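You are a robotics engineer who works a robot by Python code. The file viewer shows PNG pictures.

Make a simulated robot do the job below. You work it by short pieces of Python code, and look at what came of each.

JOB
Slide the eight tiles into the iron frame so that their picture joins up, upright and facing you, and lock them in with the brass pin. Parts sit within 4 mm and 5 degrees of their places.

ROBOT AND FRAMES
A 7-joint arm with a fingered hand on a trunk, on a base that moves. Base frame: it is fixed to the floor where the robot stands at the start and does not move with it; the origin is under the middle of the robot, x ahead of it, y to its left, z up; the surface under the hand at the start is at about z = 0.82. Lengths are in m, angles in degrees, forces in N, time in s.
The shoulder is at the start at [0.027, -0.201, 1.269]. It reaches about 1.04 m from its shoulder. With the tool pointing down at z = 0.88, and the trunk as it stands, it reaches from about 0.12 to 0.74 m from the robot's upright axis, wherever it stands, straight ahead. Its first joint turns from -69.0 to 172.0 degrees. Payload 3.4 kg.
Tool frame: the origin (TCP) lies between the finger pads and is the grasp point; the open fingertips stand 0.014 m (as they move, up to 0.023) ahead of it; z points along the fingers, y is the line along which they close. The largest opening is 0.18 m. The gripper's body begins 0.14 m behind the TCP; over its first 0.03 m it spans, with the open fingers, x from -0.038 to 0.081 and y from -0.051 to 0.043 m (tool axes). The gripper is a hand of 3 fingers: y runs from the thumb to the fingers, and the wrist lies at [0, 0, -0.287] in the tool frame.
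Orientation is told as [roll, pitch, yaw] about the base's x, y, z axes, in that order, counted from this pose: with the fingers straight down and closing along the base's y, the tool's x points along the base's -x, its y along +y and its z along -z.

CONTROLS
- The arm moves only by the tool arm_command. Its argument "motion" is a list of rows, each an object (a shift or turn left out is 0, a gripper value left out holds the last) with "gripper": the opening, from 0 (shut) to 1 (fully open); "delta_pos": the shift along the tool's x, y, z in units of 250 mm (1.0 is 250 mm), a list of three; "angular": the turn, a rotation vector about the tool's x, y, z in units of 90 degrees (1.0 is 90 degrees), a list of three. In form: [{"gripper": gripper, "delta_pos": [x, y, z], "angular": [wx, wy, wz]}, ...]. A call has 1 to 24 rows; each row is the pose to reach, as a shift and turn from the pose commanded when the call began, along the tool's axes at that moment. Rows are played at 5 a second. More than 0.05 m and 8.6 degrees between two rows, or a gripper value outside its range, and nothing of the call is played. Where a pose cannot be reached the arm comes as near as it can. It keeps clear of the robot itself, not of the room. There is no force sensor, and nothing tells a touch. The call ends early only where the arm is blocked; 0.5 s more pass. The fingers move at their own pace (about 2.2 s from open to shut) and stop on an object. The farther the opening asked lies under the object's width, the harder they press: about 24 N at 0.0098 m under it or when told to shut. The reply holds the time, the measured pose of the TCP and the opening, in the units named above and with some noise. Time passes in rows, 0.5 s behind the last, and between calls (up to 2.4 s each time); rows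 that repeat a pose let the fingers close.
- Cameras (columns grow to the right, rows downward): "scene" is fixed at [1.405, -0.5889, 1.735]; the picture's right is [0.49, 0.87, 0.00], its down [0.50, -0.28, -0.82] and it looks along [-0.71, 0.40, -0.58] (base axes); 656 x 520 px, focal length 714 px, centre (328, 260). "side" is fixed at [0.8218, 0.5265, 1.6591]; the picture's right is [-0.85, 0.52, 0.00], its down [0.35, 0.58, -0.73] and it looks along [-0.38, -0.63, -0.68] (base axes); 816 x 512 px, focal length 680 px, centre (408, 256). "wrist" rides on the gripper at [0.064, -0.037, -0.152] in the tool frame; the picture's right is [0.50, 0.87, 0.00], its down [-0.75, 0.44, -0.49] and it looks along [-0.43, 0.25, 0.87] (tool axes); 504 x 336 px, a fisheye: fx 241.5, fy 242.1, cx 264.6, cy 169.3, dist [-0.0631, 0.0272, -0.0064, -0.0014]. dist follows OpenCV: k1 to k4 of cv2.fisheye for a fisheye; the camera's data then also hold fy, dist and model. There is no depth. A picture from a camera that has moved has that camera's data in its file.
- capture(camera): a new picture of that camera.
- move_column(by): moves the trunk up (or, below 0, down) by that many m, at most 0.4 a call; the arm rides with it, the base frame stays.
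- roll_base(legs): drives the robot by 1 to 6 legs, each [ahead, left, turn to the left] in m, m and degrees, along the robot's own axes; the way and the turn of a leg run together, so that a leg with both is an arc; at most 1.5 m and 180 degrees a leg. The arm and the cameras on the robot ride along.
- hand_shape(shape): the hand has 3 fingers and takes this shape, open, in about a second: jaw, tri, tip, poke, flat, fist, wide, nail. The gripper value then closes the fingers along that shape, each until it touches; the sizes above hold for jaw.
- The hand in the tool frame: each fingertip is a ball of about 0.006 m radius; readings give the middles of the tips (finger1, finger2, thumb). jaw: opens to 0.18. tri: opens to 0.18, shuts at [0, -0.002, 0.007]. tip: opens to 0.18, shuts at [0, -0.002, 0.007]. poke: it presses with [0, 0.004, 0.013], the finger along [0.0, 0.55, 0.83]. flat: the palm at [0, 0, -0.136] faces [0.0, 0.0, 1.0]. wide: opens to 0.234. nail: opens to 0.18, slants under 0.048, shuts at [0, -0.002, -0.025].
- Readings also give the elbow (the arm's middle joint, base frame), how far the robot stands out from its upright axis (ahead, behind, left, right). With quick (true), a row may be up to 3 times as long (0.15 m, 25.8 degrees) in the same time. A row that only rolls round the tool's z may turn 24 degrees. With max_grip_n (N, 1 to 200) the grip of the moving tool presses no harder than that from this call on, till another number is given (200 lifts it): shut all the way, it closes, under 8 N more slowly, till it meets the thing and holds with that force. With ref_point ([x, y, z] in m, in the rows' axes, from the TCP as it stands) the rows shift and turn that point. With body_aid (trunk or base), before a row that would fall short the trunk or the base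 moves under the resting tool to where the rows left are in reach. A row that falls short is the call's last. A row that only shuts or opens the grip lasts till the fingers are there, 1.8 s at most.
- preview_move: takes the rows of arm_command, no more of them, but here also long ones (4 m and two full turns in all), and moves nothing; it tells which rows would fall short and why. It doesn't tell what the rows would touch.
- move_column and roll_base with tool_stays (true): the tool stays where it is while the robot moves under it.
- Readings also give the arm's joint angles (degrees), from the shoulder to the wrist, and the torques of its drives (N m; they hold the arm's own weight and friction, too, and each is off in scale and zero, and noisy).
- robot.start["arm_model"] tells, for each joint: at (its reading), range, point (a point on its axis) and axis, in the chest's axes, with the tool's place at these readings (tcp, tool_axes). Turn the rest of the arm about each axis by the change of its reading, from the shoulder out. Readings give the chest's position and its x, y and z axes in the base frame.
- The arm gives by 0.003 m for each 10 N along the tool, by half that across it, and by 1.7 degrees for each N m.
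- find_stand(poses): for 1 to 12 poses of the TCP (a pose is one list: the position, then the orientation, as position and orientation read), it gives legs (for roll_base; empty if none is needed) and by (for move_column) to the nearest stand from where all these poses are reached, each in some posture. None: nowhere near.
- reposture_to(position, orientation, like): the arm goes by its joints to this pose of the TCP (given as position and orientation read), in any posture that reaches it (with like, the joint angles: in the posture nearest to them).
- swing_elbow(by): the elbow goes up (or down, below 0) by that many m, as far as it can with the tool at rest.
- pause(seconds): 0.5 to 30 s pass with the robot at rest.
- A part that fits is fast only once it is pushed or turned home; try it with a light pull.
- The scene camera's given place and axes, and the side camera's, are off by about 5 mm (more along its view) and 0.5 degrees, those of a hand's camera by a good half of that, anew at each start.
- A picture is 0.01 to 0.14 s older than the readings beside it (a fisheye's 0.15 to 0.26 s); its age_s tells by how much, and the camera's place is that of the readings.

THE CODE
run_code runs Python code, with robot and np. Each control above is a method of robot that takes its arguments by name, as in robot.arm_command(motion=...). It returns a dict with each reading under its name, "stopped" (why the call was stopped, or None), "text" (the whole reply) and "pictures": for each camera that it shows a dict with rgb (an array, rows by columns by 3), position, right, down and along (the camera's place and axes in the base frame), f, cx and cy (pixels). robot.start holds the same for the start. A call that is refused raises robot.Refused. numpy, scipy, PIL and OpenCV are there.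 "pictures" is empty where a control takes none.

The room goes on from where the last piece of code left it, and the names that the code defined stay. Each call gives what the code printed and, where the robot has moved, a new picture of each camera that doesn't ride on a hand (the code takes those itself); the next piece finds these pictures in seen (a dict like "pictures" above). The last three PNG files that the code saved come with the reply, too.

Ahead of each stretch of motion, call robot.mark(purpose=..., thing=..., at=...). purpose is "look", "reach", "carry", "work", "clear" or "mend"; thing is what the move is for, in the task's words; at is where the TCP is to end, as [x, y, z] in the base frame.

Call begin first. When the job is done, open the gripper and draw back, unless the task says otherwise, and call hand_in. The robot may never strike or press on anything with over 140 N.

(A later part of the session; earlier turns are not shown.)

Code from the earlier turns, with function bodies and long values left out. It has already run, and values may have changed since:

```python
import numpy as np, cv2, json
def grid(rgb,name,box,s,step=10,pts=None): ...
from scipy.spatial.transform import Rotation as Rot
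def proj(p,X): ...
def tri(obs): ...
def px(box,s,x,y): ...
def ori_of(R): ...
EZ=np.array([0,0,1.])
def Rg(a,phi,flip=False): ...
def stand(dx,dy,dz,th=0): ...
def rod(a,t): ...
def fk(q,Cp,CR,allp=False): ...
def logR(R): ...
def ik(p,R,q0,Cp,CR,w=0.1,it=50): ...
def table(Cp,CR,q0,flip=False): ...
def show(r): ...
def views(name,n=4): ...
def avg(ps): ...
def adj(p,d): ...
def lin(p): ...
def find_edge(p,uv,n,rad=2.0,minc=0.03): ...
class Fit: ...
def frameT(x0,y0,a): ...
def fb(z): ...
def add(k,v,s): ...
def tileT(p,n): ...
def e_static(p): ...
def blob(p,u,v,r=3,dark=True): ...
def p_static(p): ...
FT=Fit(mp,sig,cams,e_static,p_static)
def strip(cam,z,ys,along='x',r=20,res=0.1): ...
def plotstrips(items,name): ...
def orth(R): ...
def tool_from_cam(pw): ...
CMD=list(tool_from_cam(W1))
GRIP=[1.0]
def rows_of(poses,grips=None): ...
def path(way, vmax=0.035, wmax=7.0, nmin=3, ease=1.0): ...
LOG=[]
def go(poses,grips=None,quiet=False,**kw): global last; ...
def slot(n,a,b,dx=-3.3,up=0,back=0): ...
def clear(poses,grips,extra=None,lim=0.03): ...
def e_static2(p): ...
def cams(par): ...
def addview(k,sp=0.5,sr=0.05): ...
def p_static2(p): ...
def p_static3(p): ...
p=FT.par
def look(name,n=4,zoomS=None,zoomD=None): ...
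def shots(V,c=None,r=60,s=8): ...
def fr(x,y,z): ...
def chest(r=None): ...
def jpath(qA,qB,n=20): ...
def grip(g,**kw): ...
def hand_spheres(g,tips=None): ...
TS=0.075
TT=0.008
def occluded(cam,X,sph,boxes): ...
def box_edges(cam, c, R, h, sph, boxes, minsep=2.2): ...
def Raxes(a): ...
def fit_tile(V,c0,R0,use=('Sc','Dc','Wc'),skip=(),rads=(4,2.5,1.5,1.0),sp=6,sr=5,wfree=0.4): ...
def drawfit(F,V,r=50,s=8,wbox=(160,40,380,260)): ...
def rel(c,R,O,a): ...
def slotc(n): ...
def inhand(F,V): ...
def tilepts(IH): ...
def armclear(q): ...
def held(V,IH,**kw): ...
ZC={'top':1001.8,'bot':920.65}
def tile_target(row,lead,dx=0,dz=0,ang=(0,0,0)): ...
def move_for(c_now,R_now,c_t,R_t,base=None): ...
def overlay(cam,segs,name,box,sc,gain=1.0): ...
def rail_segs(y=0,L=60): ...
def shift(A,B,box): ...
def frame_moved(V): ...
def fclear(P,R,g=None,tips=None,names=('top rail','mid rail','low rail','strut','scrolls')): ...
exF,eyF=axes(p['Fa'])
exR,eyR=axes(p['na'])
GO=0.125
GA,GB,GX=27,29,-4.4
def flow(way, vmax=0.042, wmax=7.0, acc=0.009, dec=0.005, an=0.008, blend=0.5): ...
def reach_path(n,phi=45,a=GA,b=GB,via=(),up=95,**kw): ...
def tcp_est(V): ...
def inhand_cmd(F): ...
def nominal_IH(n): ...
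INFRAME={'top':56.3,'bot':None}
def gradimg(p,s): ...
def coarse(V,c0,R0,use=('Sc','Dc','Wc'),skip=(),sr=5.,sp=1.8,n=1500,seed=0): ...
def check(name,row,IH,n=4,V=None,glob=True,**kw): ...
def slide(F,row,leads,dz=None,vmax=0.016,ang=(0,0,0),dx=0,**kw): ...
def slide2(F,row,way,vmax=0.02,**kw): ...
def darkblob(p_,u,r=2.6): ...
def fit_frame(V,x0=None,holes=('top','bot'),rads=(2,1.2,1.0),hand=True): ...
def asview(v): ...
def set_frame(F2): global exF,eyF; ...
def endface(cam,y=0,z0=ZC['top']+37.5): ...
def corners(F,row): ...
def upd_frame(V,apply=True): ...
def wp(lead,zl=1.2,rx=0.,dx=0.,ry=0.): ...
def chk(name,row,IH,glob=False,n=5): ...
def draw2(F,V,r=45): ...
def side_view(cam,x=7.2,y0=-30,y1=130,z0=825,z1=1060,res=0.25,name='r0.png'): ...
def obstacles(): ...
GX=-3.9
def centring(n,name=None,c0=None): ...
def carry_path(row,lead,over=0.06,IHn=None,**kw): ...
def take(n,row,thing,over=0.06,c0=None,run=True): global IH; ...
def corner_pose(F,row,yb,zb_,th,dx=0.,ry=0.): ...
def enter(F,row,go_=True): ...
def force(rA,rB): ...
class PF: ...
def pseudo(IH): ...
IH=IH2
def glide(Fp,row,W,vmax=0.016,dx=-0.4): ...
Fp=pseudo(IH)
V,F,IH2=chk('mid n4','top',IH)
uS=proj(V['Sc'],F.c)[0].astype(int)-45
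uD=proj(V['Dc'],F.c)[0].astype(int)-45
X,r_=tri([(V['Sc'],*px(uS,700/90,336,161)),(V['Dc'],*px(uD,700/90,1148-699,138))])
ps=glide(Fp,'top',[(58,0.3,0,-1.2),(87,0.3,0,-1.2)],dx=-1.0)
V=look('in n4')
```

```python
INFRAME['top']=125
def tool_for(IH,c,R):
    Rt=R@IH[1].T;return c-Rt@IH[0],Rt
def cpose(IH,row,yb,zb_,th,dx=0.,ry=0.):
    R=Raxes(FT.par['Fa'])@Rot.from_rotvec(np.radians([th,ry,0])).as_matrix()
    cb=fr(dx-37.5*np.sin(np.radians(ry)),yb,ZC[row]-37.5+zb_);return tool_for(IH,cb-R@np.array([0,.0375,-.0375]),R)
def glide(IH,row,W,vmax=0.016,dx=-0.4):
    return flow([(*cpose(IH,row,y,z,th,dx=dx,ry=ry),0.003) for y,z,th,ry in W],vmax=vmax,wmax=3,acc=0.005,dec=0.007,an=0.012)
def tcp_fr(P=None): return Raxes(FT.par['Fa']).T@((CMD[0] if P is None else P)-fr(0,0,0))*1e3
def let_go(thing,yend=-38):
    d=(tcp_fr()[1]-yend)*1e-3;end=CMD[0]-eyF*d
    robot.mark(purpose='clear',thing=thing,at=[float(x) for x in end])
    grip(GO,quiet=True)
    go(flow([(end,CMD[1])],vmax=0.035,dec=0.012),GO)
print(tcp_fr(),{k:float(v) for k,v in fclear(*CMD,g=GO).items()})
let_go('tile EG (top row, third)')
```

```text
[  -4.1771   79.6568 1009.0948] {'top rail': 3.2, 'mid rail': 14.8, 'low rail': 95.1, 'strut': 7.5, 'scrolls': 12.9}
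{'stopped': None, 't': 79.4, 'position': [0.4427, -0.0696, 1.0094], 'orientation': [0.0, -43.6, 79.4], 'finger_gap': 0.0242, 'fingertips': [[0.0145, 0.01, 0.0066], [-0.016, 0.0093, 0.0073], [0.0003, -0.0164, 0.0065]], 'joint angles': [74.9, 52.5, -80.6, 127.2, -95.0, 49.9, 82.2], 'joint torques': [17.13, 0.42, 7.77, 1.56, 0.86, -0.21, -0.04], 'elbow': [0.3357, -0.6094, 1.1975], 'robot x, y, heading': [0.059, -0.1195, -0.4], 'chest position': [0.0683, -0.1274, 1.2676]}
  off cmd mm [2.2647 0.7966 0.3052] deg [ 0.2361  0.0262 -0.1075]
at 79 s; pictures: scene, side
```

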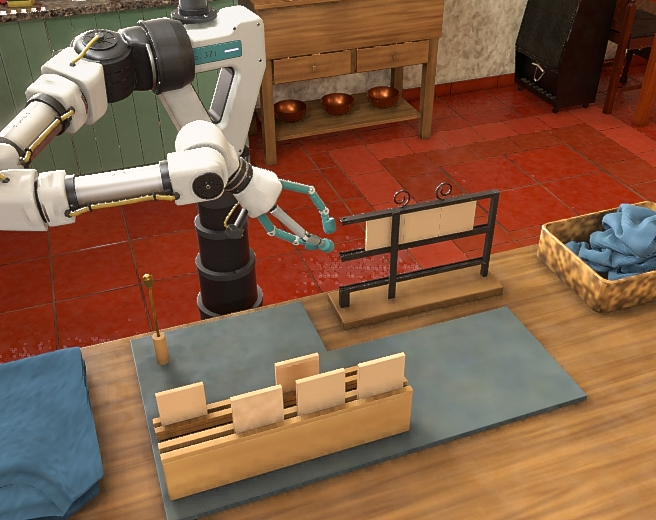

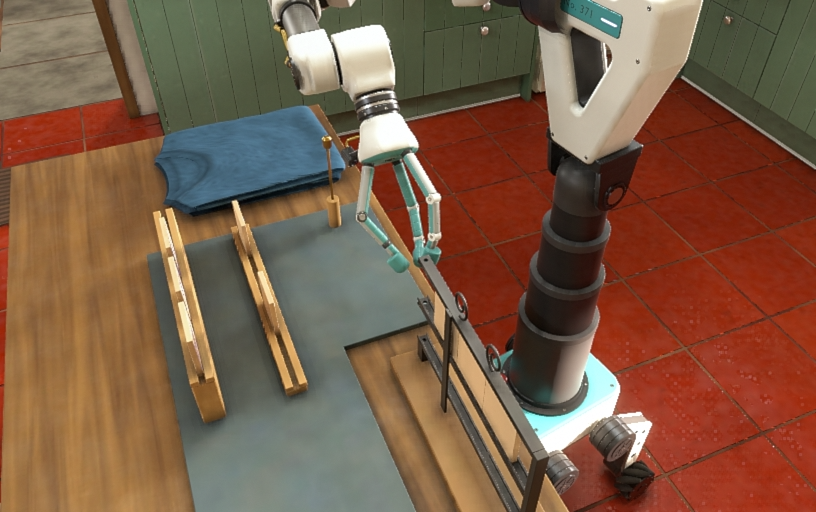

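```python
PH=50
ps=reach_path('f3',phi=PH,a=28.5,b=28.5,up=95);clear(ps,GO)
Rp=Rg(p['fa'],PH,True);Pg=slot('f3',28.5,28.5,GX);IHn=(Rp.T@(slotc('f3')-Pg),Rp.T@Raxes(p['fa']))
def Rx(a): return Rot.from_rotvec(np.radians([a,0,0])).as_matrix()
Pd,Rd=tool_for(IHn,slotc('n2'),Raxes(p['na'])@Rx(-90));print(Pd,ori_of(Rd))
seq=[ps[len(ps)//2],ps[-1],(Pg+EZ*0.05,Rp),(Pd+EZ*0.09,Rd),(Pd,Rd),(Pd+EZ*0.09,Rd),(slot('n2',GA,GB,GX,up=80),Rg(p['na'],45,True)),(slot('n2',GA,GB,GX),Rg(p['na'],45,True))]
print(robot.preview_move(motion=rows_of(seq))['text'])
for P_,R_ in ((Pd,Rd),(Pd+EZ*0.09,Rd)):
    q,e=ik(P_,R_,[94,9,-121,65,-94,104,63],*chest(),w=0.4);print(q.round(),e,fk(q,*chest(),True)[2][3])
```

```text
rows 19 clearance: {('top rail', 'finger'): (np.float64(12.4), 0), ('f3', 'finger'): (np.float64(2.9), 16), ('f2', 'finger'): (np.float64(11.7), 15), ('rack f', 'finger'): (np.float64(4.4), 18), ('f2', 'body'): (np.float64(27.6), 18)}
[ 0.6021 -0.3012  0.8928] [ 0.     40.     80.7437]
every row is in reach
fingertips at the last pose, as now bent (base frame): [[0.589, -0.325, 0.877], [0.593, -0.303, 0.899], [0.617, -0.318, 0.887]]
[  96.   14. -120.   71.  -93.  100.   64.] 4.850724283935678e-16 [ 0.4656 -0.3875  1.279 ]
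[ 106.   15. -122.   75.  -86.  103.   63.] 4.0417497961829733e-16 [ 0.4563 -0.3949  1.3457]
at 79 s; pictures: scene, side
```

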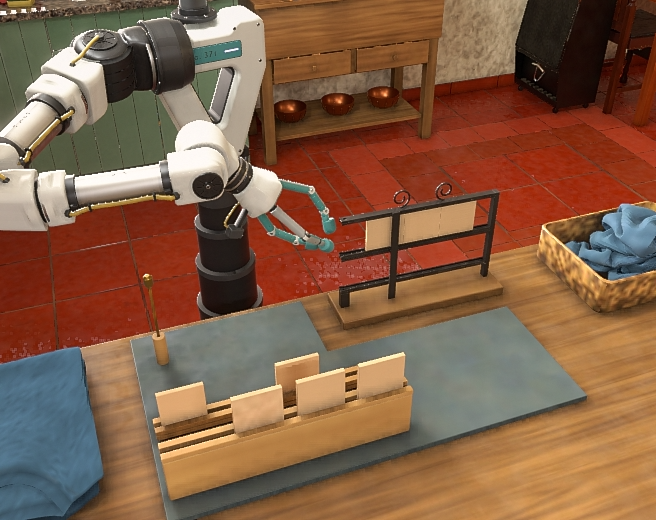

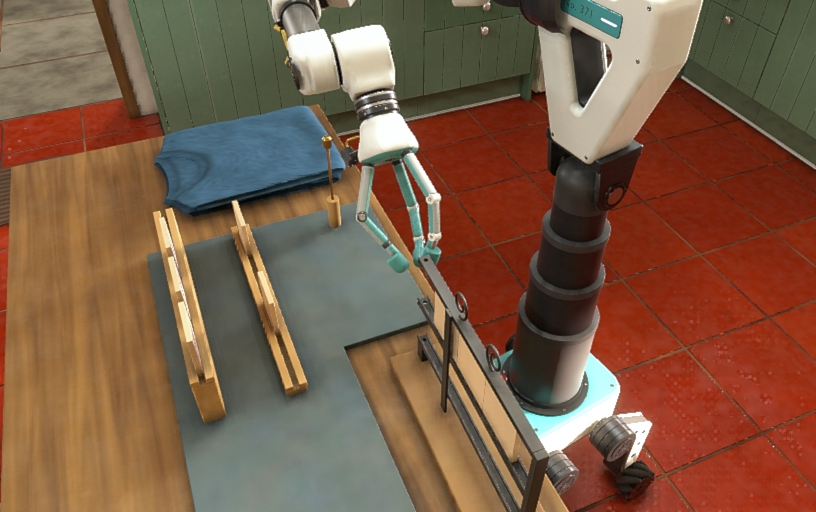

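```python
robot.mark(purpose='reach',thing='tile A (top row, last; lies turned)',at=[float(x) for x in ps[-1][0]])
go(ps,GO)
V,F=centring('f3');drawfit(F,V)
```

```text
{'stopped': None, 't': 83.6, 'position': [0.7343, -0.2429, 0.9652], 'orientation': [-0.2, -50.1, 80.9], 'finger_gap': 0.0242, 'fingertips': [[0.0145, 0.01, 0.0066], [-0.016, 0.0093, 0.0073], [0.0003, -0.0164, 0.0065]], 'joint angles': [66.3, 44.6, -70.6, 63.8, -57.6, 65.6, 12.1], 'joint torques': [23.78, 3.43, 8.0, 2.78, 0.97, 0.01, 0.01], 'elbow': [0.3548, -0.5708, 1.1543], 'robot x, y, heading': [0.059, -0.1195, -0.4], 'chest position': [0.0704, -0.1275, 1.2688]}
  off cmd mm [ 0.6805 -0.5183 -0.5239] deg [ 0.0782 -0.1428  0.0507]
cam-tool off cmd [ 0.602  -1.4643  0.412 ] [ 0.0845 -0.1329  0.0192]
cost 35 tile vs slot (array([ 0.1276, -0.2138,  0.0262]), array([-0.1099, -0.01  , -0.1323]))
TCP-tile centre: cmd [-4.  -8.8  9. ] reading [-3.3 -9.2  8.4] cam [ -3.2 -10.1   9.4] vision [-2.4 -9.  11.5]
at 84 s; pictures: scene, side, s0.png, w0.png
```

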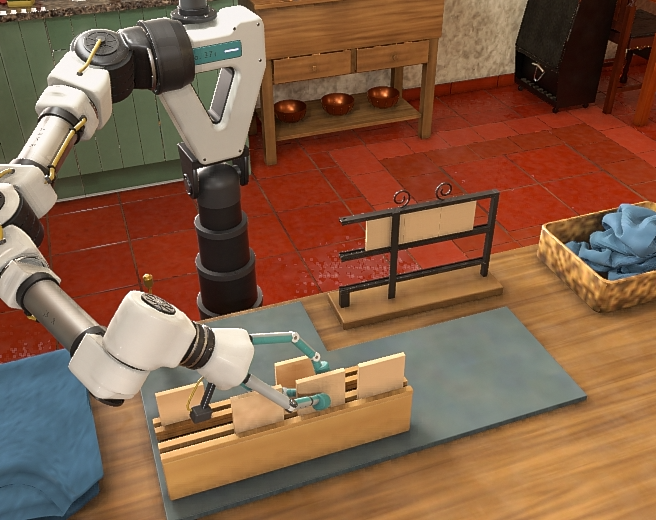

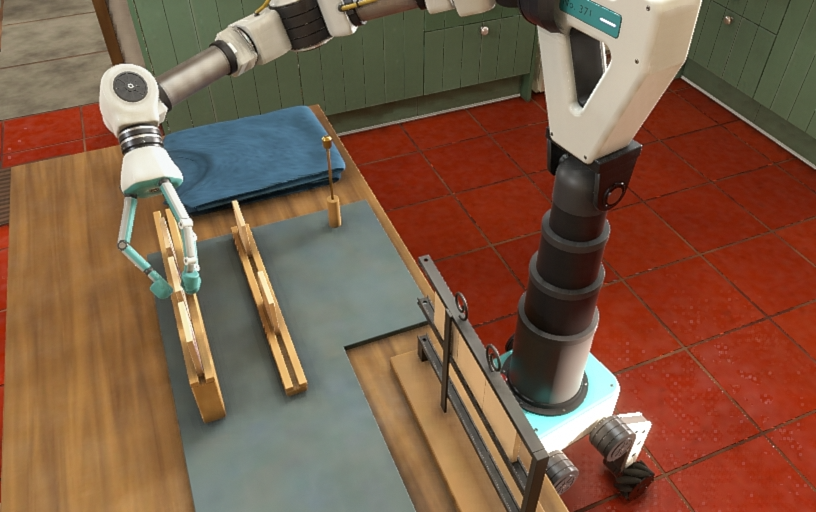

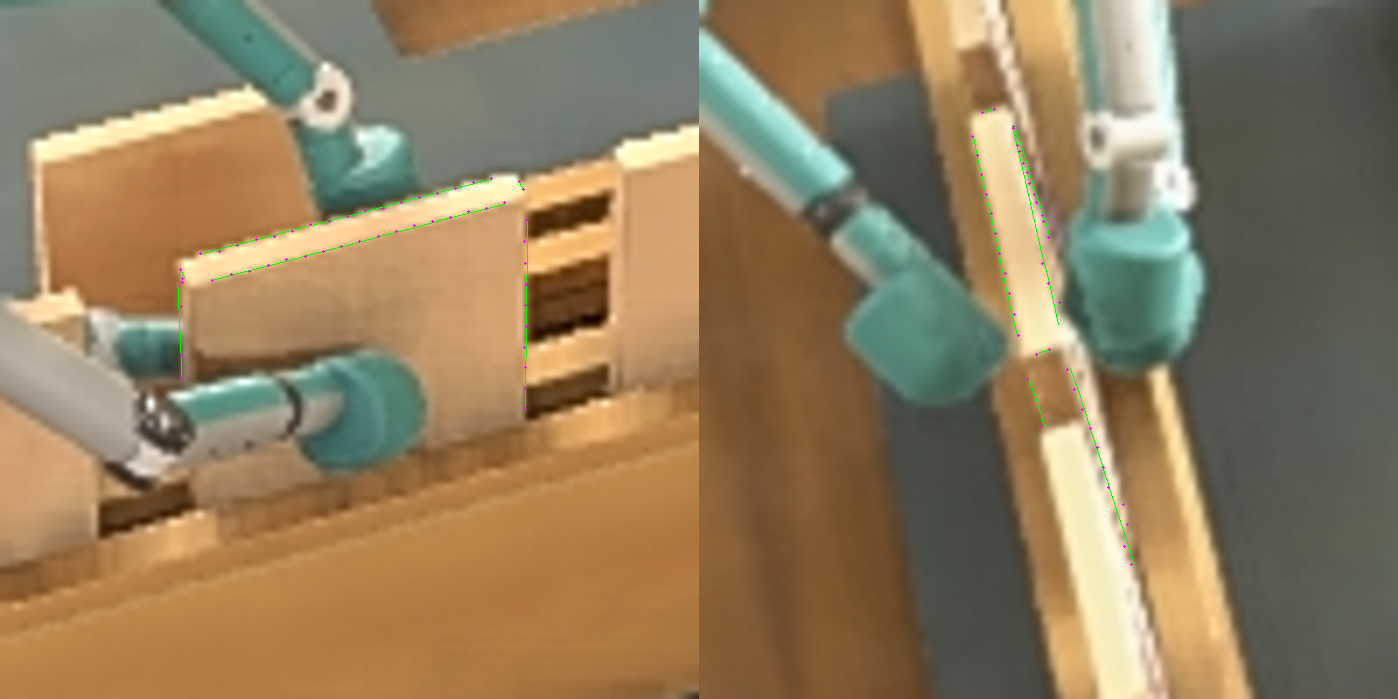

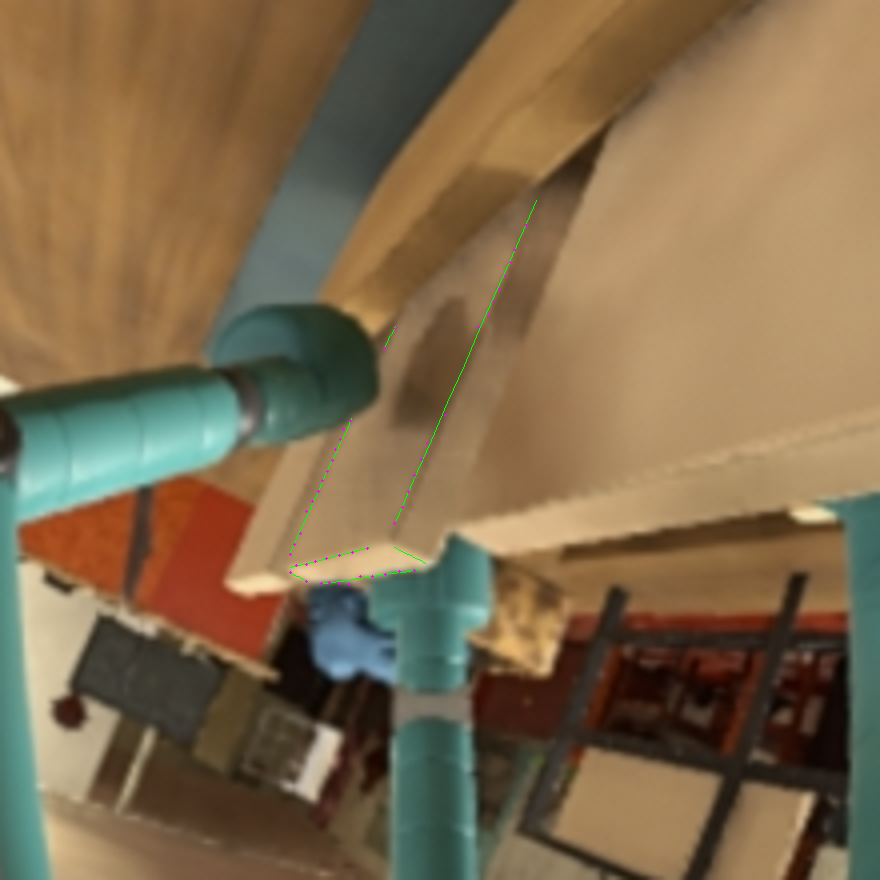

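```python
def rot_about(R,deg): return Rot.from_rotvec(exR*np.radians(deg)).as_matrix()@R
IH=(CMD[1].T@(slotc('f3')-CMD[0]),CMD[1].T@Raxes(p['fa']))
Pd,Rd=tool_for(IH,slotc('n2'),Raxes(p['na'])@Rx(-90))
ps=[tuple(CMD)]*2+flow([(CMD[0]+EZ*0.045,CMD[1],(0.025,0.05)),(Pd+EZ*0.105+exR*0.01,rot_about(Rd,8),(0.08,0.04)),(Pd+EZ*0.055,Rd,(0.04,0.02)),(Pd+EZ*0.024,Rd)],wmax=8.0)
GRIP[0]=0;clear(ps,0.0,extra=tilepts(IH),lim=0.045);GRIP[0]=GO
print(robot.preview_move(motion=rows_of(ps[-24:] if len(ps)<=24 else ps[::2]))['text'])
for P_,R_ in ps: print((Raxes(p['na']).T@(P_-Pd)*1e3).round(),ori_of(R_).round())
```

```text
rows 23 clearance: {('rack f', 'finger'): (np.float64(11.4), 0), ('rack f', 'held'): (np.float64(-10.7), 0), ('f2', 'finger'): (np.float64(11.2), 0), ('f2', 'body'): (np.float64(27.6), 0), ('f2', 'camera'): (np.float64(36.9), 0), ('f2', 'held'): (np.float64(7.7), 6), ('f4', 'held'): (np.float64(22.2), 0), ('n3', 'held'): (np.float64(19.7), 18), ('n1', 'held'): (np.float64(22.3), 21), ('n3', 'finger'): (np.float64(11.5), 22), ('rack n', 'held'): (np.float64(13.3), 22), ('rack n', 'finger'): (np.float64(37.2), 22), ('table', 'held'): (np.float64(36.6), 22)}
every row is in reach
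fingertips at the last pose, as now bent (base frame): [[0.591, -0.316, 0.921], [0.595, -0.292, 0.901], [0.618, -0.308, 0.911]]
[120.  79.  73.] [  0. -50.  81.]
[120.  79.  73.] [  0. -50.  81.]
[120.  79.  79.] [  0. -50.  81.]
[120.  79.  94.] [ -0. -50.  81.]
[118.  78. 108.] [ -0. -49.  81.]
[114.  75. 115.] [ -0. -46.  81.]
[108.  70. 116.] [ -0. -41.  81.]
[ 99.  64. 115.] [ -0. -34.  81.]
[ 89.  57. 114.] [ -0. -27.  81.]
[ 78.  49. 113.] [ -0. -19.  81.]
[ 68.  41. 112.] [ -0. -11.  81.]
[ 57.  34. 110.] [-0. -3. 81.]
[ 46.  26. 109.] [-0.  5. 81.]
[ 36.  19. 108.] [-0. 13. 81.]
[ 26.  12. 107.] [-0. 20. 81.]
[ 18.   6. 103.] [-0. 26. 81.]
[11.  2. 97.] [-0. 31. 81.]
[ 6.  0. 86.] [-0. 35. 81.]
[ 3.  0. 68.] [ 0. 38. 81.]
[ 1.  0. 52.] [ 0. 39. 81.]
[ 0.  0. 38.] [ 0. 40. 81.]
[ 0.  0. 28.] [ 0. 40. 81.]
[ 0.  0. 24.] [ 0. 40. 81.]
at 84 s; pictures: scene, side
```

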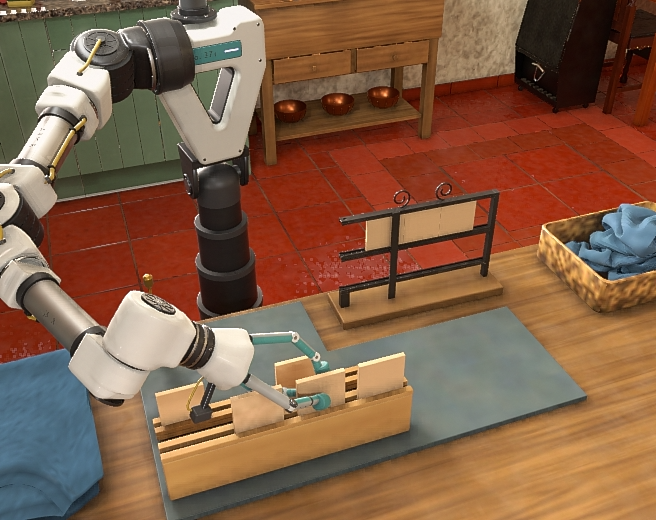

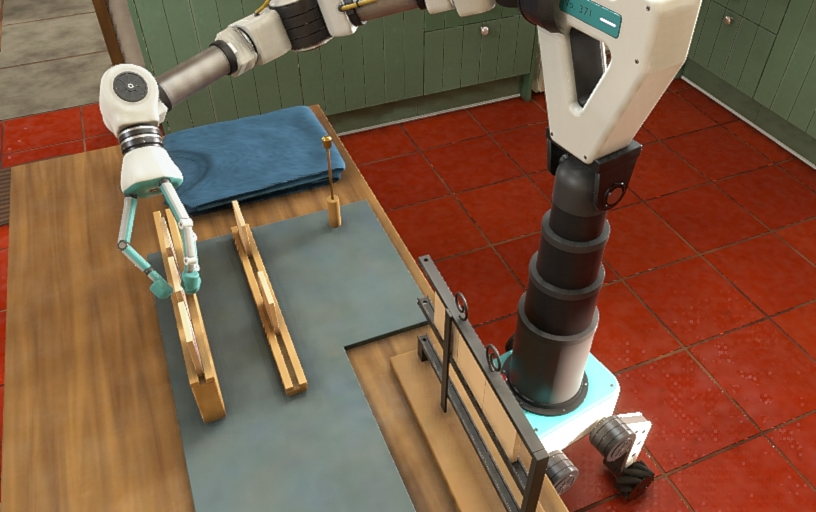

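```python
ps=[tuple(CMD)]*2+flow([(CMD[0]+EZ*0.058,CMD[1],(0.038,0.03)),(CMD[0]+EZ*0.058-exR*0.045-eyR*0.008,rot_about(CMD[1],-22),0.05),(Pd+EZ*0.11+exR*0.006,rot_about(Rd,8),(0.08,0.04)),(Pd+EZ*0.055,Rd,(0.04,0.02)),(Pd+EZ*0.024,Rd)],wmax=8.0)
GRIP[0]=0;clear(ps,0.0,extra=tilepts(IH),lim=0.03);GRIP[0]=GO
assert len(ps)<=24
grip(0.0,quiet=True)
robot.mark(purpose='carry',thing='tile A (turn it upright and stand it in the rack)',at=[float(x) for x in Pd])
go(ps,0.0)
```

```text
rows 24 clearance: {('rack f', 'finger'): (np.float64(11.4), 0), ('rack f', 'held'): (np.float64(-10.7), 0), ('f2', 'finger'): (np.float64(11.2), 0), ('f2', 'body'): (np.float64(27.6), 0), ('f2', 'held'): (np.float64(15.6), 7), ('f4', 'held'): (np.float64(22.2), 0), ('n3', 'held'): (np.float64(19.9), 19), ('n1', 'held'): (np.float64(22.3), 22), ('n3', 'finger'): (np.float64(11.5), 23), ('rack n', 'held'): (np.float64(13.3), 23)}
{'stopped': None, 't': 90.1, 'position': [0.605, -0.3016, 0.9175], 'orientation': [0.3, 39.9, 80.9], 'finger_gap': 0.0121, 'fingertips': [[0.0036, 0.0021, 0.0047], [-0.0037, 0.0025, 0.0048], [-0.0003, -0.0117, 0.0057]], 'joint angles': [98.3, 14.5, -119.5, 72.9, -92.0, 101.8, 64.4], 'joint torques': [27.13, -0.61, 7.0, -1.76, 0.31, 0.7, 0.08], 'elbow': [0.4621, -0.3915, 1.2967], 'robot x, y, heading': [0.059, -0.1195, -0.4], 'chest position': [0.0703, -0.1252, 1.2676]}
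  off cmd mm [ 2.8619 -0.4179  0.6545] deg [ 0.1354  0.2111 -0.0363]
at 90 s; pictures: scene, side
```

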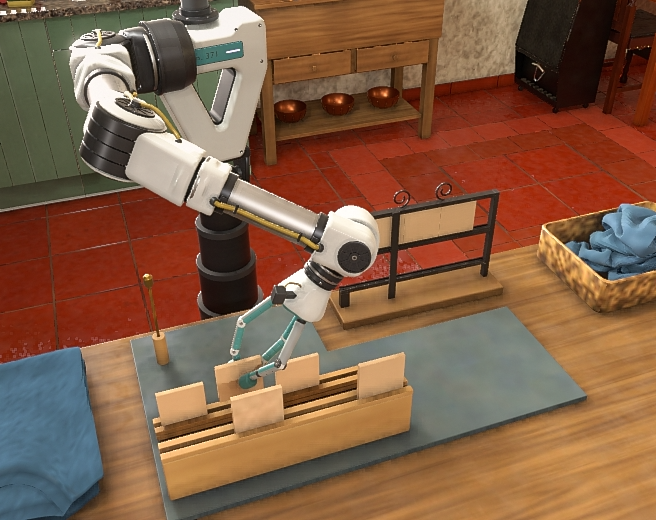

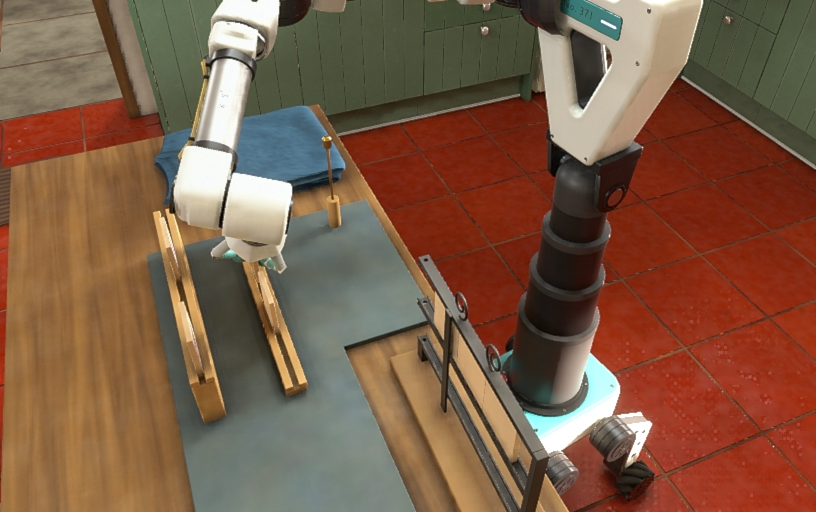

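```python
V=look('above n2');c,R=coarse(V,CMD[0]+CMD[1]@IH[0],CMD[1]@IH[1]);F=fit_tile(V,c,R,rads=(2,1.3,1),wfree=2);F.report()
print(rel(F.c,F.R@Rx(90),slotc('n2'),p['na']));drawfit(F,V,wbox=(130,20,420,300))
```

```text
cam-tool off cmd [ 1.4672 -1.2067  1.9064] [0.2952 0.0566 0.0122]
coarse [-34.8, -34.7, -34.7, -34.6, -34.6, -34.5, -34.3, -34.2]
x=-1.38(0.22) y=1.33(0.31) z=0.84(0.16) rx=-0.03(0.12) ry=0.11(0.11) rz=-0.20(0.11) w0=-2.95(0.25) w1=1.59(0.20) w2=-2.44(0.53) cost 51.7
(array([-0.8248, -0.5081, 25.3103]), array([0.3814, 0.2296, 1.5192]))
at 90 s; pictures: s0.png, w0.png
```

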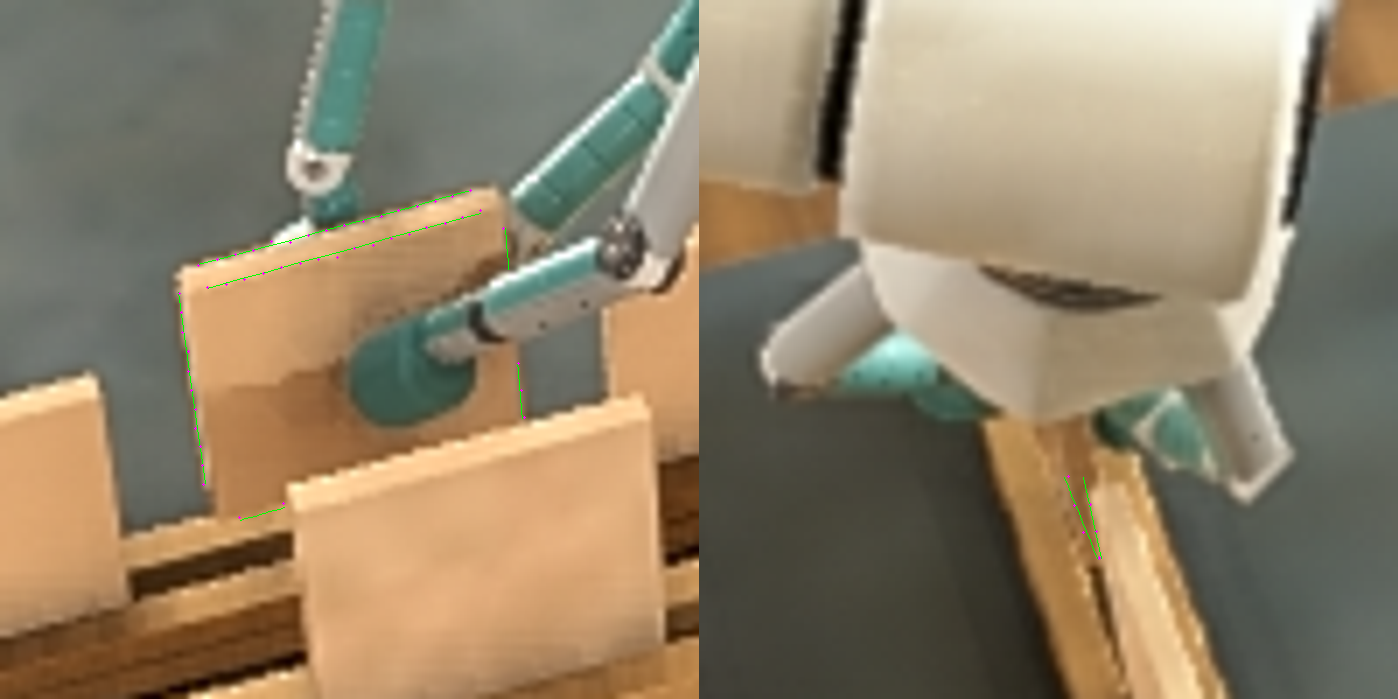

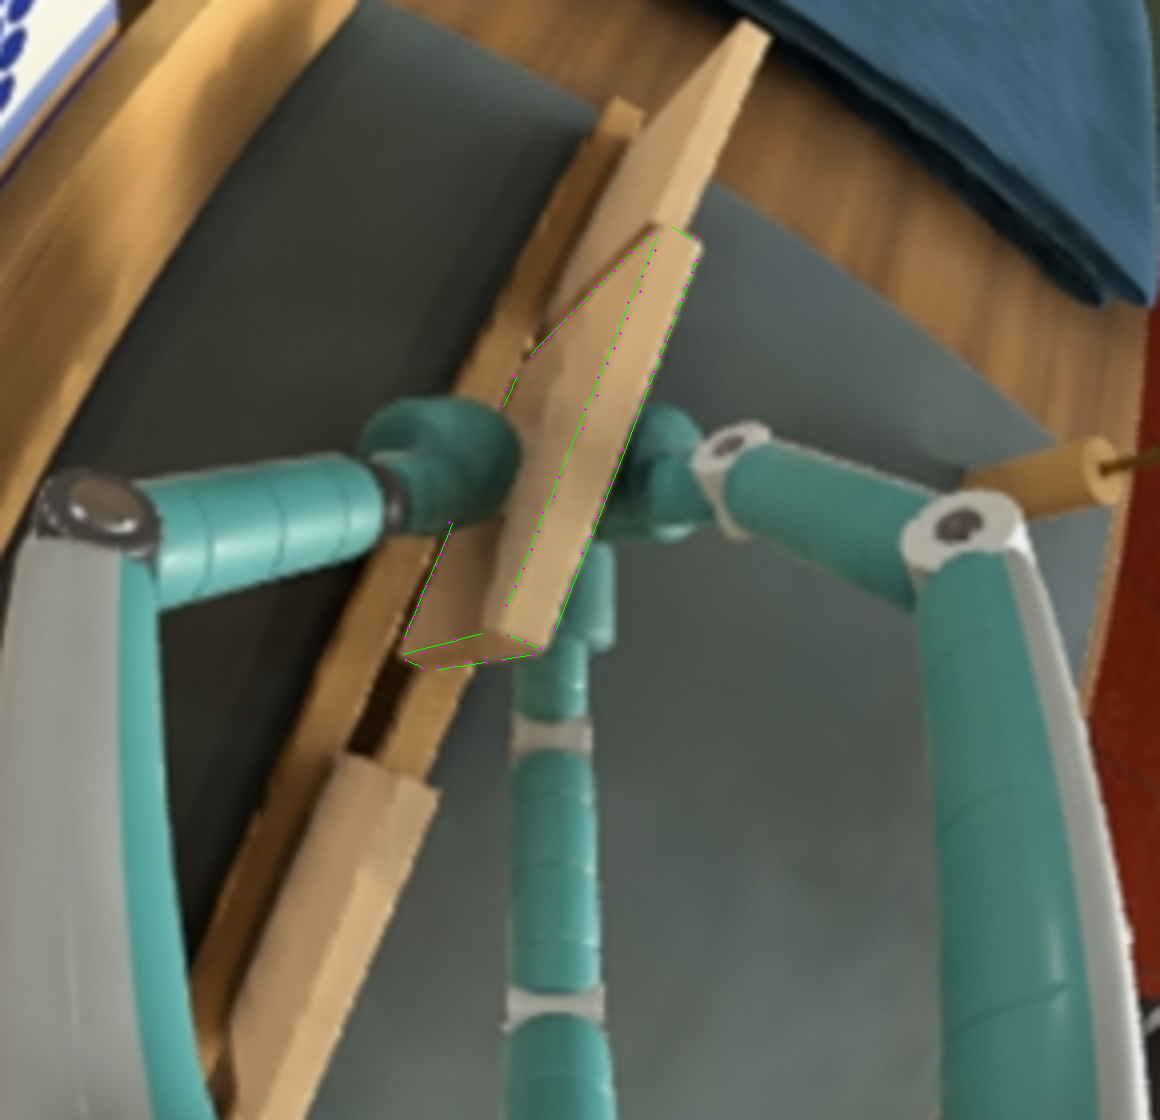

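```python
import inspect
print(V['name'],F.c,rel(F.c,F.R,slotc('n2'),p['na']))
drawfit(F,V,wbox=(120,20,420,320))
grid(V['Wc']['rgb'],'w1.png',(60,0,460,336),3,20)
print('tool pose',Pd,CMD[0],Raxes(p['na']).T@(CMD[0]-Pd)*1e3)
O=obstacles()
for k,v in O.items(): print(k,v[0].round(4),(v[2]*1e3).round(1),(v[3]*1e3).round(1))
```

```text
above n2 [ 0.6036 -0.3111  0.9092] (array([-0.8248, -0.5081, 25.3103]), array([-89.6127,  -1.0119,   1.3722]))
tool pose [ 0.6021 -0.3012  0.8928] [ 0.6021 -0.3012  0.9168] [ 0.  0. 24.]
rack n [ 0.5829 -0.4435  0.    ] [-17.5  -8.  800. ] [ 17.5 380.  857.1]
rack f [ 0.7014 -0.463   0.    ] [-17.5  -8.  800. ] [ 17.5 380.  929.9]
f2 [ 0.7014 -0.463   0.    ] [ -4.   97.4 919.4] [  4.  172.2 994.2]
f4 [ 0.7014 -0.463   0.    ] [ -4.  291.6 919.4] [  4.  366.4 994.2]
n3 [ 0.5829 -0.4435  0.    ] [ -4.  194.4 846.6] [  4.  269.2 921.3]
n1 [ 0.5829 -0.4435  0.    ] [ -4.    0.  846.6] [  4.   74.8 921.3]
top rail [ 0.4516 -0.0338  0.    ] [  -8.5    0.  1036.2] [   8.5  327.  1045. ]
mid rail [ 0.4516 -0.0338  0.    ] [ -8.5   0.  954.3] [  8.5 327.  966.8]
low rail [ 0.4516 -0.0338  0.    ] [ -8.5   0.  837. ] [  8.5 327.  885. ]
scrolls [ 0.4516 -0.0338  0.    ] [  -4.  100. 1045.] [   4.  220. 1085.]
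strut [ 0.4516 -0.0338  0.    ] [  7.  98. 830.] [  12.  116. 1045.]
holder [ 0.4186 -0.3888  0.    ] [-11. -11. 800.] [ 11.   11.  893.6]
pin [ 0.4186 -0.3888  0.    ] [ -8.  -8. 800.] [   8.     8.  1023.5]
table [0. 0. 0.] [ 250. -900.  700.] [1200.   900.   833.8]
tiles top [ 0.4516 -0.0338  0.    ] [ -4.   50.  963.8] [   4.   145.  1038.8]
board [ 0.4516 -0.0338  0.    ] [-49. -10. 800.] [ 49. 340. 843.]
at 90 s; pictures: s0.png, w0.png, w1.png
```

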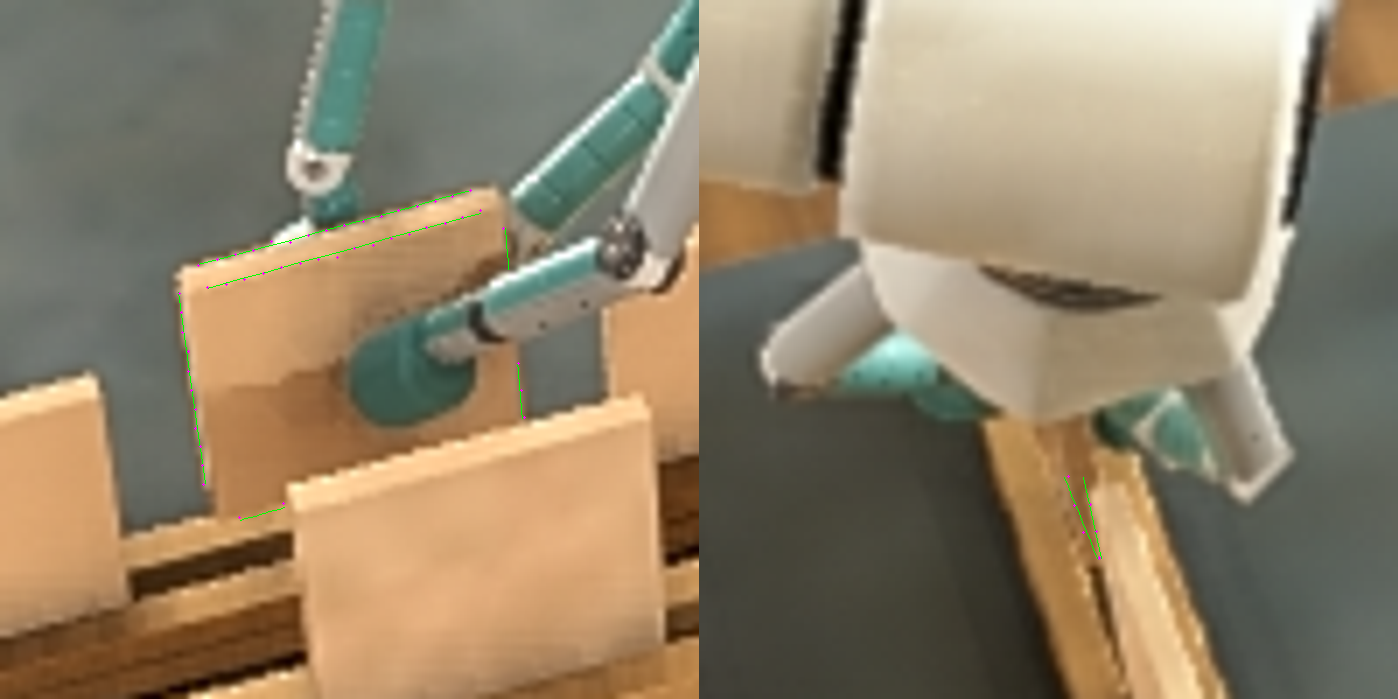

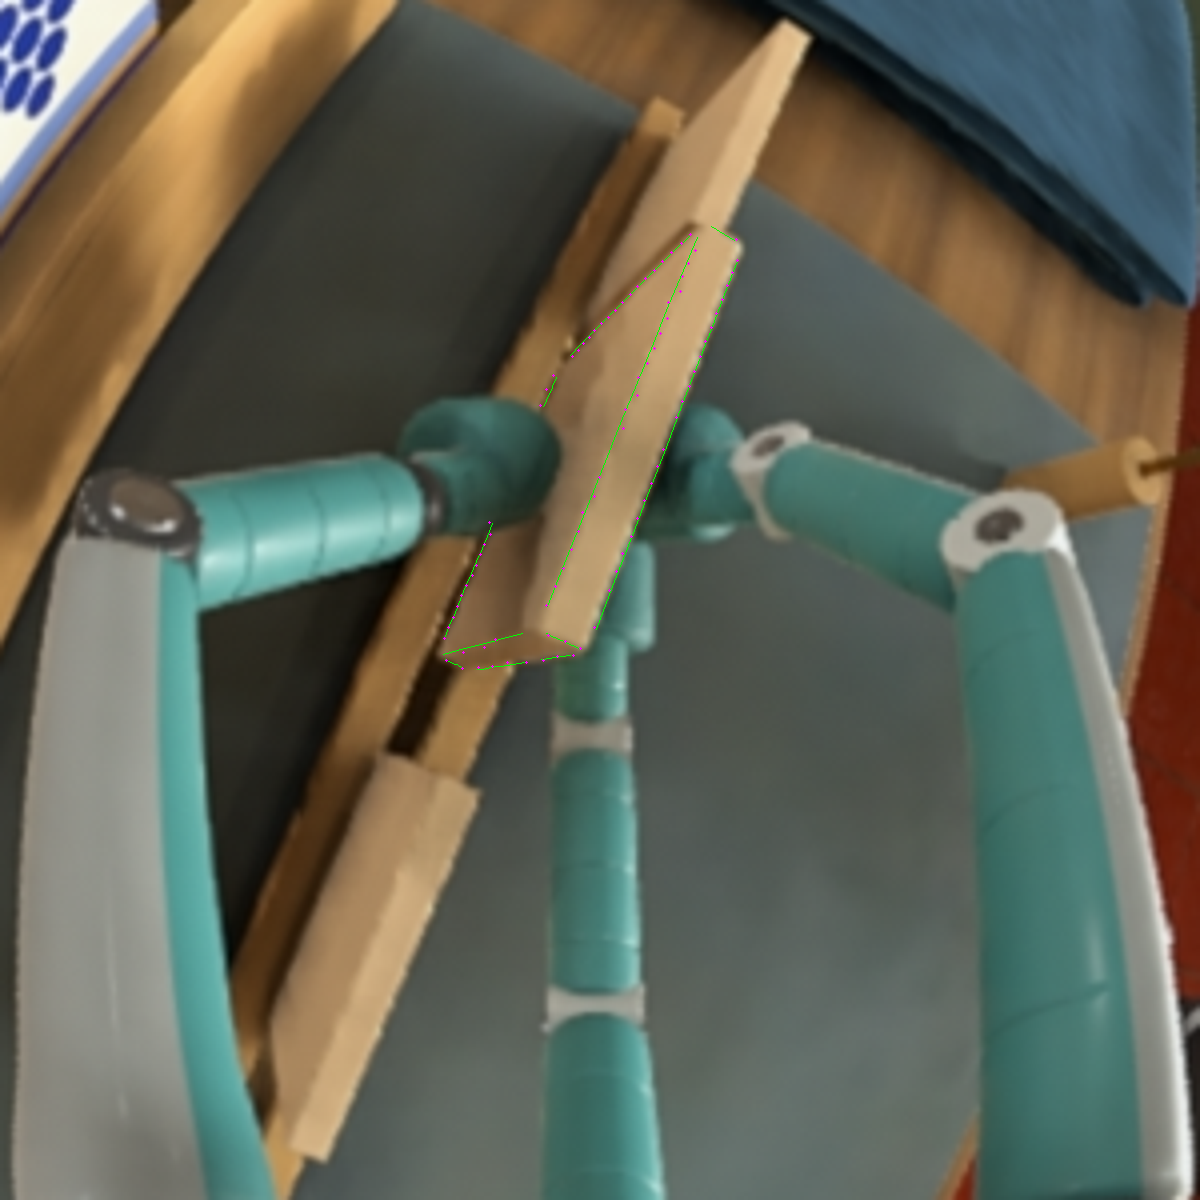

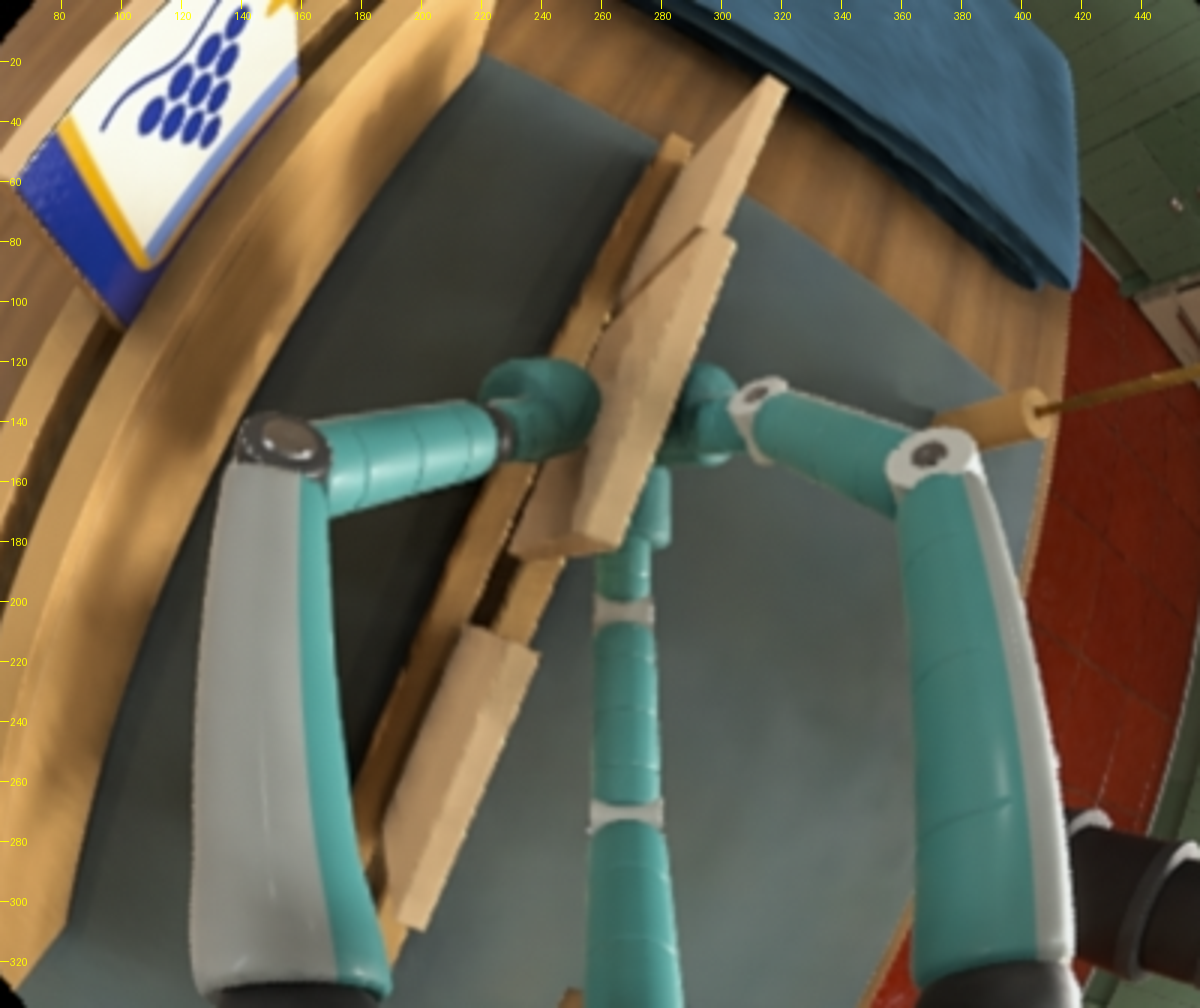

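```python
def fit_joint(V,c0,R0,refs,use=('Sc','Wc'),rads=(4,2.5,1.5,1.0),sp=4,sr=3,w0=(0,0,0)):
    sph=hand_spheres(0,V['tips']);sph=sph[sph[:,4]<2];sph=np.c_[V['Pt']+sph[:,:3]@V['Rt'].T,sph[:,3]+0.002]
    O=obstacles();h=np.array([TT,TS,TS])/2
    for k in use: lin(V[k])
    par={k:0. for k in ['x','y','z','rx','ry','rz']+['w%d'%i for i in range(6)]};sg=dict(zip(par,[sp]*3+[sr]*3+[2.,2.,2.,.3,.3,.3]))
    for n in refs: par[n+'t']=0.;sg[n+'t']=0.3
    pose=lambda q:(c0+R0@np.array([q['x'],q['y'],q['z']])*1e-3,R0@Rot.from_rotvec(np.radians([q['rx'],q['ry'],q['rz']])).as_matrix())
    rp=lambda q,n:(slotc(n),Raxes(p[n[0]+'a'])@Rot.from_rotvec(np.radians([0,q[n+'t'],0])).as_matrix())
    def camf(q):
        C={k:V[k] for k in use};C['Wc']=adj(V['Wc'],[q['w%d'%i] for i in range(6)]);return C
    EL=[]
    def edgef(q):
        ps={n:rp(q,n) for n in refs};ps[None]=pose(q)
        return [(k,ps[n][0]+ps[n][1]@A,ps[n][0]+ps[n][1]@B,t0,t1) for n,k,A,B,t0,t1 in EL]
    F=Fit(par,sg,camf,edgef)
    for rad in rads:
        c,R=pose(F.par);C=camf(F.par);bx=[v for k,v in O.items() if k!='table']
        EL[:]=[(None,k,*e) for k in use for e in box_edges(C[k],c,R,h,sph,bx)]
        for n in refs:
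            bx=[v for k,v in O.items() if k not in('table',n)]+[(c,R.T,-h,h)]
            EL.extend([(n,'Wc',*e) for e in box_edges(C['Wc'],*rp(F.par,n),h,sph,bx)])
        F.measure(rad);F.solve()
    F.c,F.R=pose(F.par);return F
Rup=F.R@Rx(90)
for use in (('Sc','Wc'),('Wc',)):
    J=fit_joint(V,F.c,Rup,['n1','n3'],use=use)
    print(use,round(J.cost,1),rel(J.c,J.R,slotc('n2'),p['na']),{k:(round(float(J.par[k]),2),round(float(J.sd[k]),2)) for k in J.par})
J.draw('Wc','w0.png',(120,0,420,320),4)
```

```text
('Sc', 'Wc') 69.5 (array([ 2.6247, -0.8412, 28.4617]), array([-0.3944,  0.2586,  1.7647])) {'x': (3.43, 0.15), 'y': (-0.4, 0.11), 'z': (3.17, 0.3), 'rx': (-0.78, 0.19), 'ry': (0.04, 0.23), 'rz': (0.24, 0.13), 'w0': (-0.1, 0.57), 'w1': (-0.57, 0.53), 'w2': (-1.55, 0.34), 'w3': (0.2, 0.15), 'w4': (-0.03, 0.18), 'w5': (0.01, 0.09), 'n1t': (-0.11, 0.21), 'n3t': (-0.01, 0.26)}
('Wc',) 55.5 (array([ 2.4057, -1.1047, 27.0943]), array([-0.6079, -0.0042,  1.9058])) {'x': (3.21, 0.21), 'y': (-0.67, 0.19), 'z': (1.8, 0.86), 'rx': (-0.99, 0.23), 'ry': (-0.22, 0.25), 'rz': (0.39, 0.15), 'w0': (-0.08, 0.65), 'w1': (-0.29, 0.56), 'w2': (-1.42, 0.38), 'w3': (0.12, 0.15), 'w4': (-0.01, 0.2), 'w5': (-0.02, 0.09), 'n1t': (-0.13, 0.22), 'n3t': (0.05, 0.27)}
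at 90 s; pictures: w0.png
```

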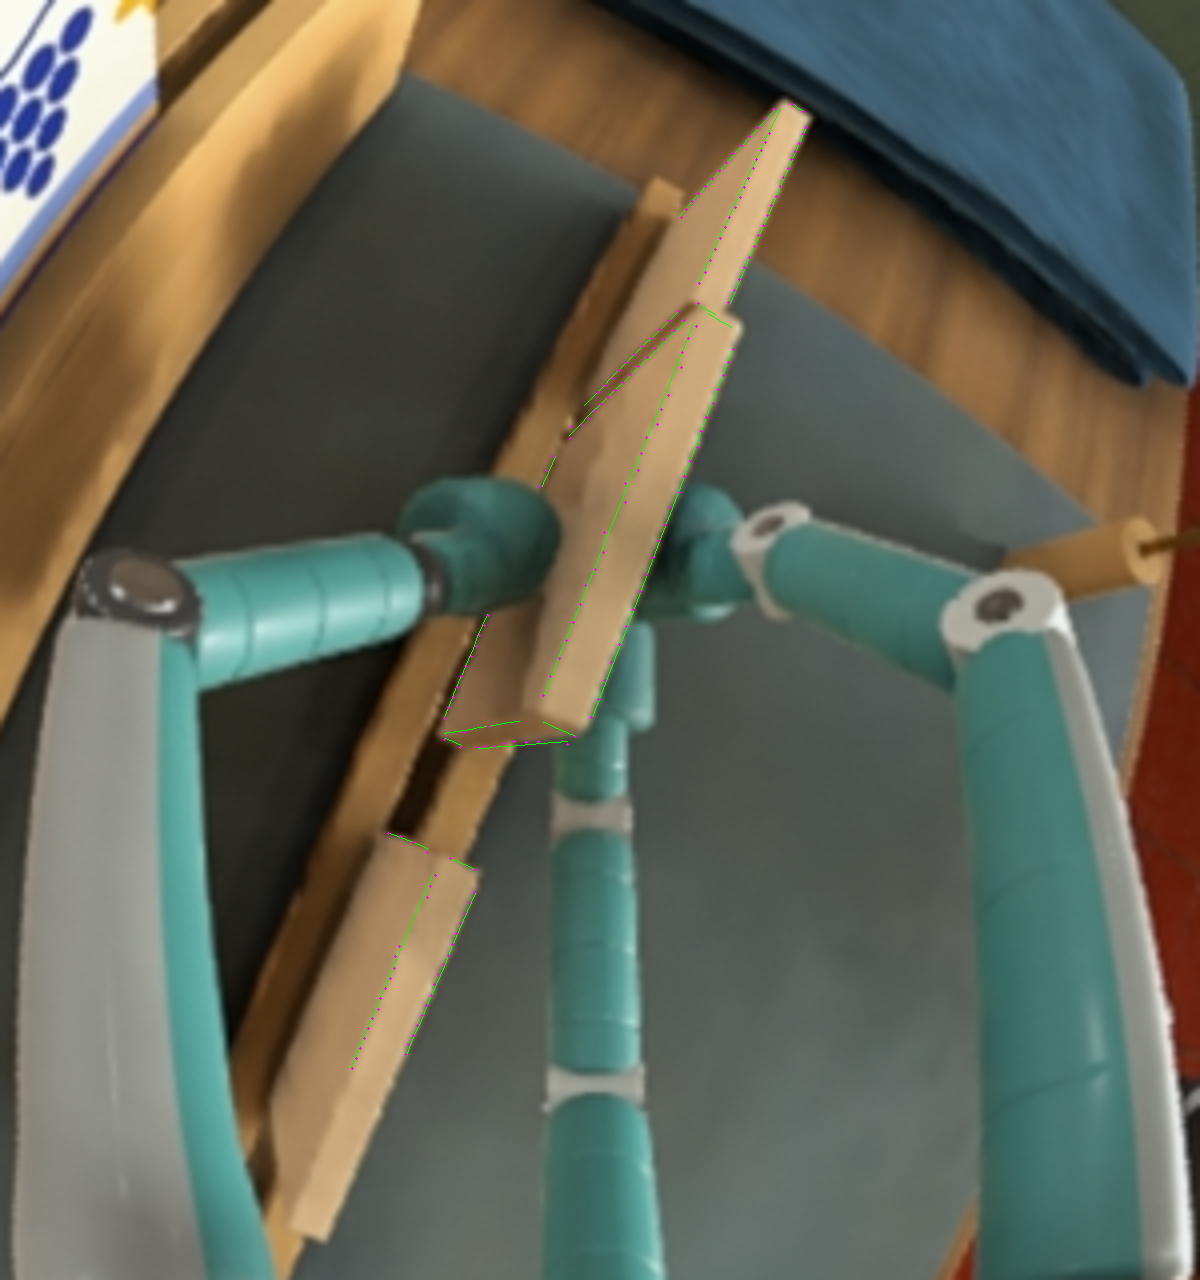

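```python
J=fit_joint(V,F.c,Rup,['n1','n3'])
IHs=inhand_cmd(J);Bn=Raxes(p['na'])
Pe,Re=tool_for(IHs,slotc('n2')+EZ*0.0135,Bn)
print((Bn.T@(Pe-CMD[0])*1e3))
robot.mark(purpose='carry',thing='tile (last A), stood upright in the rack for a new grip',at=[float(x) for x in Pe-EZ*0.0135])
go(flow([(Pe,Re)],vmax=0.01,wmax=1.5),0.0)
V=look('over groove n2',4)
J=fit_joint(V,slotc('n2')+EZ*0.0135,Bn,['n1','n3'])
print(round(J.cost,1),rel(J.c,J.R,slotc('n2'),p['na']),{k:(round(float(J.par[k]),2),round(float(J.sd[k]),2)) for k in J.par})
J.draw('Wc','w0.png',(120,0,420,320),4)
```

```text
[ -2.3396   1.0064 -14.9222]
{'stopped': None, 't': 91.1, 'position': [0.6022, -0.3004, 0.903], 'orientation': [-0.2, 39.9, 79.1], 'finger_gap': 0.0121, 'fingertips': [[0.0036, 0.0021, 0.0047], [-0.0037, 0.0025, 0.0048], [-0.0003, -0.0117, 0.0057]], 'joint angles': [96.7, 14.0, -119.8, 71.5, -92.1, 101.3, 65.9], 'joint torques': [27.68, -0.67, 7.03, -1.6, 0.35, 0.72, 0.07], 'elbow': [0.4614, -0.391, 1.2857], 'robot x, y, heading': [0.059, -0.1195, -0.4], 'chest position': [0.0702, -0.1252, 1.2676]}
  off cmd mm [ 2.2091 -0.5876  1.0767] deg [-0.2744  0.1537  0.2492]
cam-tool off cmd [ 1.0479 -0.4852  1.1873] [-0.202   0.1817  0.1006]
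70.4 (array([ 0.1092, -0.5728, 13.6521]), array([ 0.3634,  0.6643, -0.1174])) {'x': (0.11, 0.13), 'y': (-0.57, 0.1), 'z': (0.15, 0.23), 'rx': (0.36, 0.16), 'ry': (0.66, 0.21), 'rz': (-0.12, 0.12), 'w0': (-0.42, 0.51), 'w1': (-1.8, 0.44), 'w2': (-0.63, 0.27), 'w3': (0.24, 0.13), 'w4': (-0.03, 0.18), 'w5': (0.13, 0.09), 'n1t': (-0.25, 0.2), 'n3t': (-0.09, 0.25)}
at 91 s; pictures: scene, side, w0.png
```

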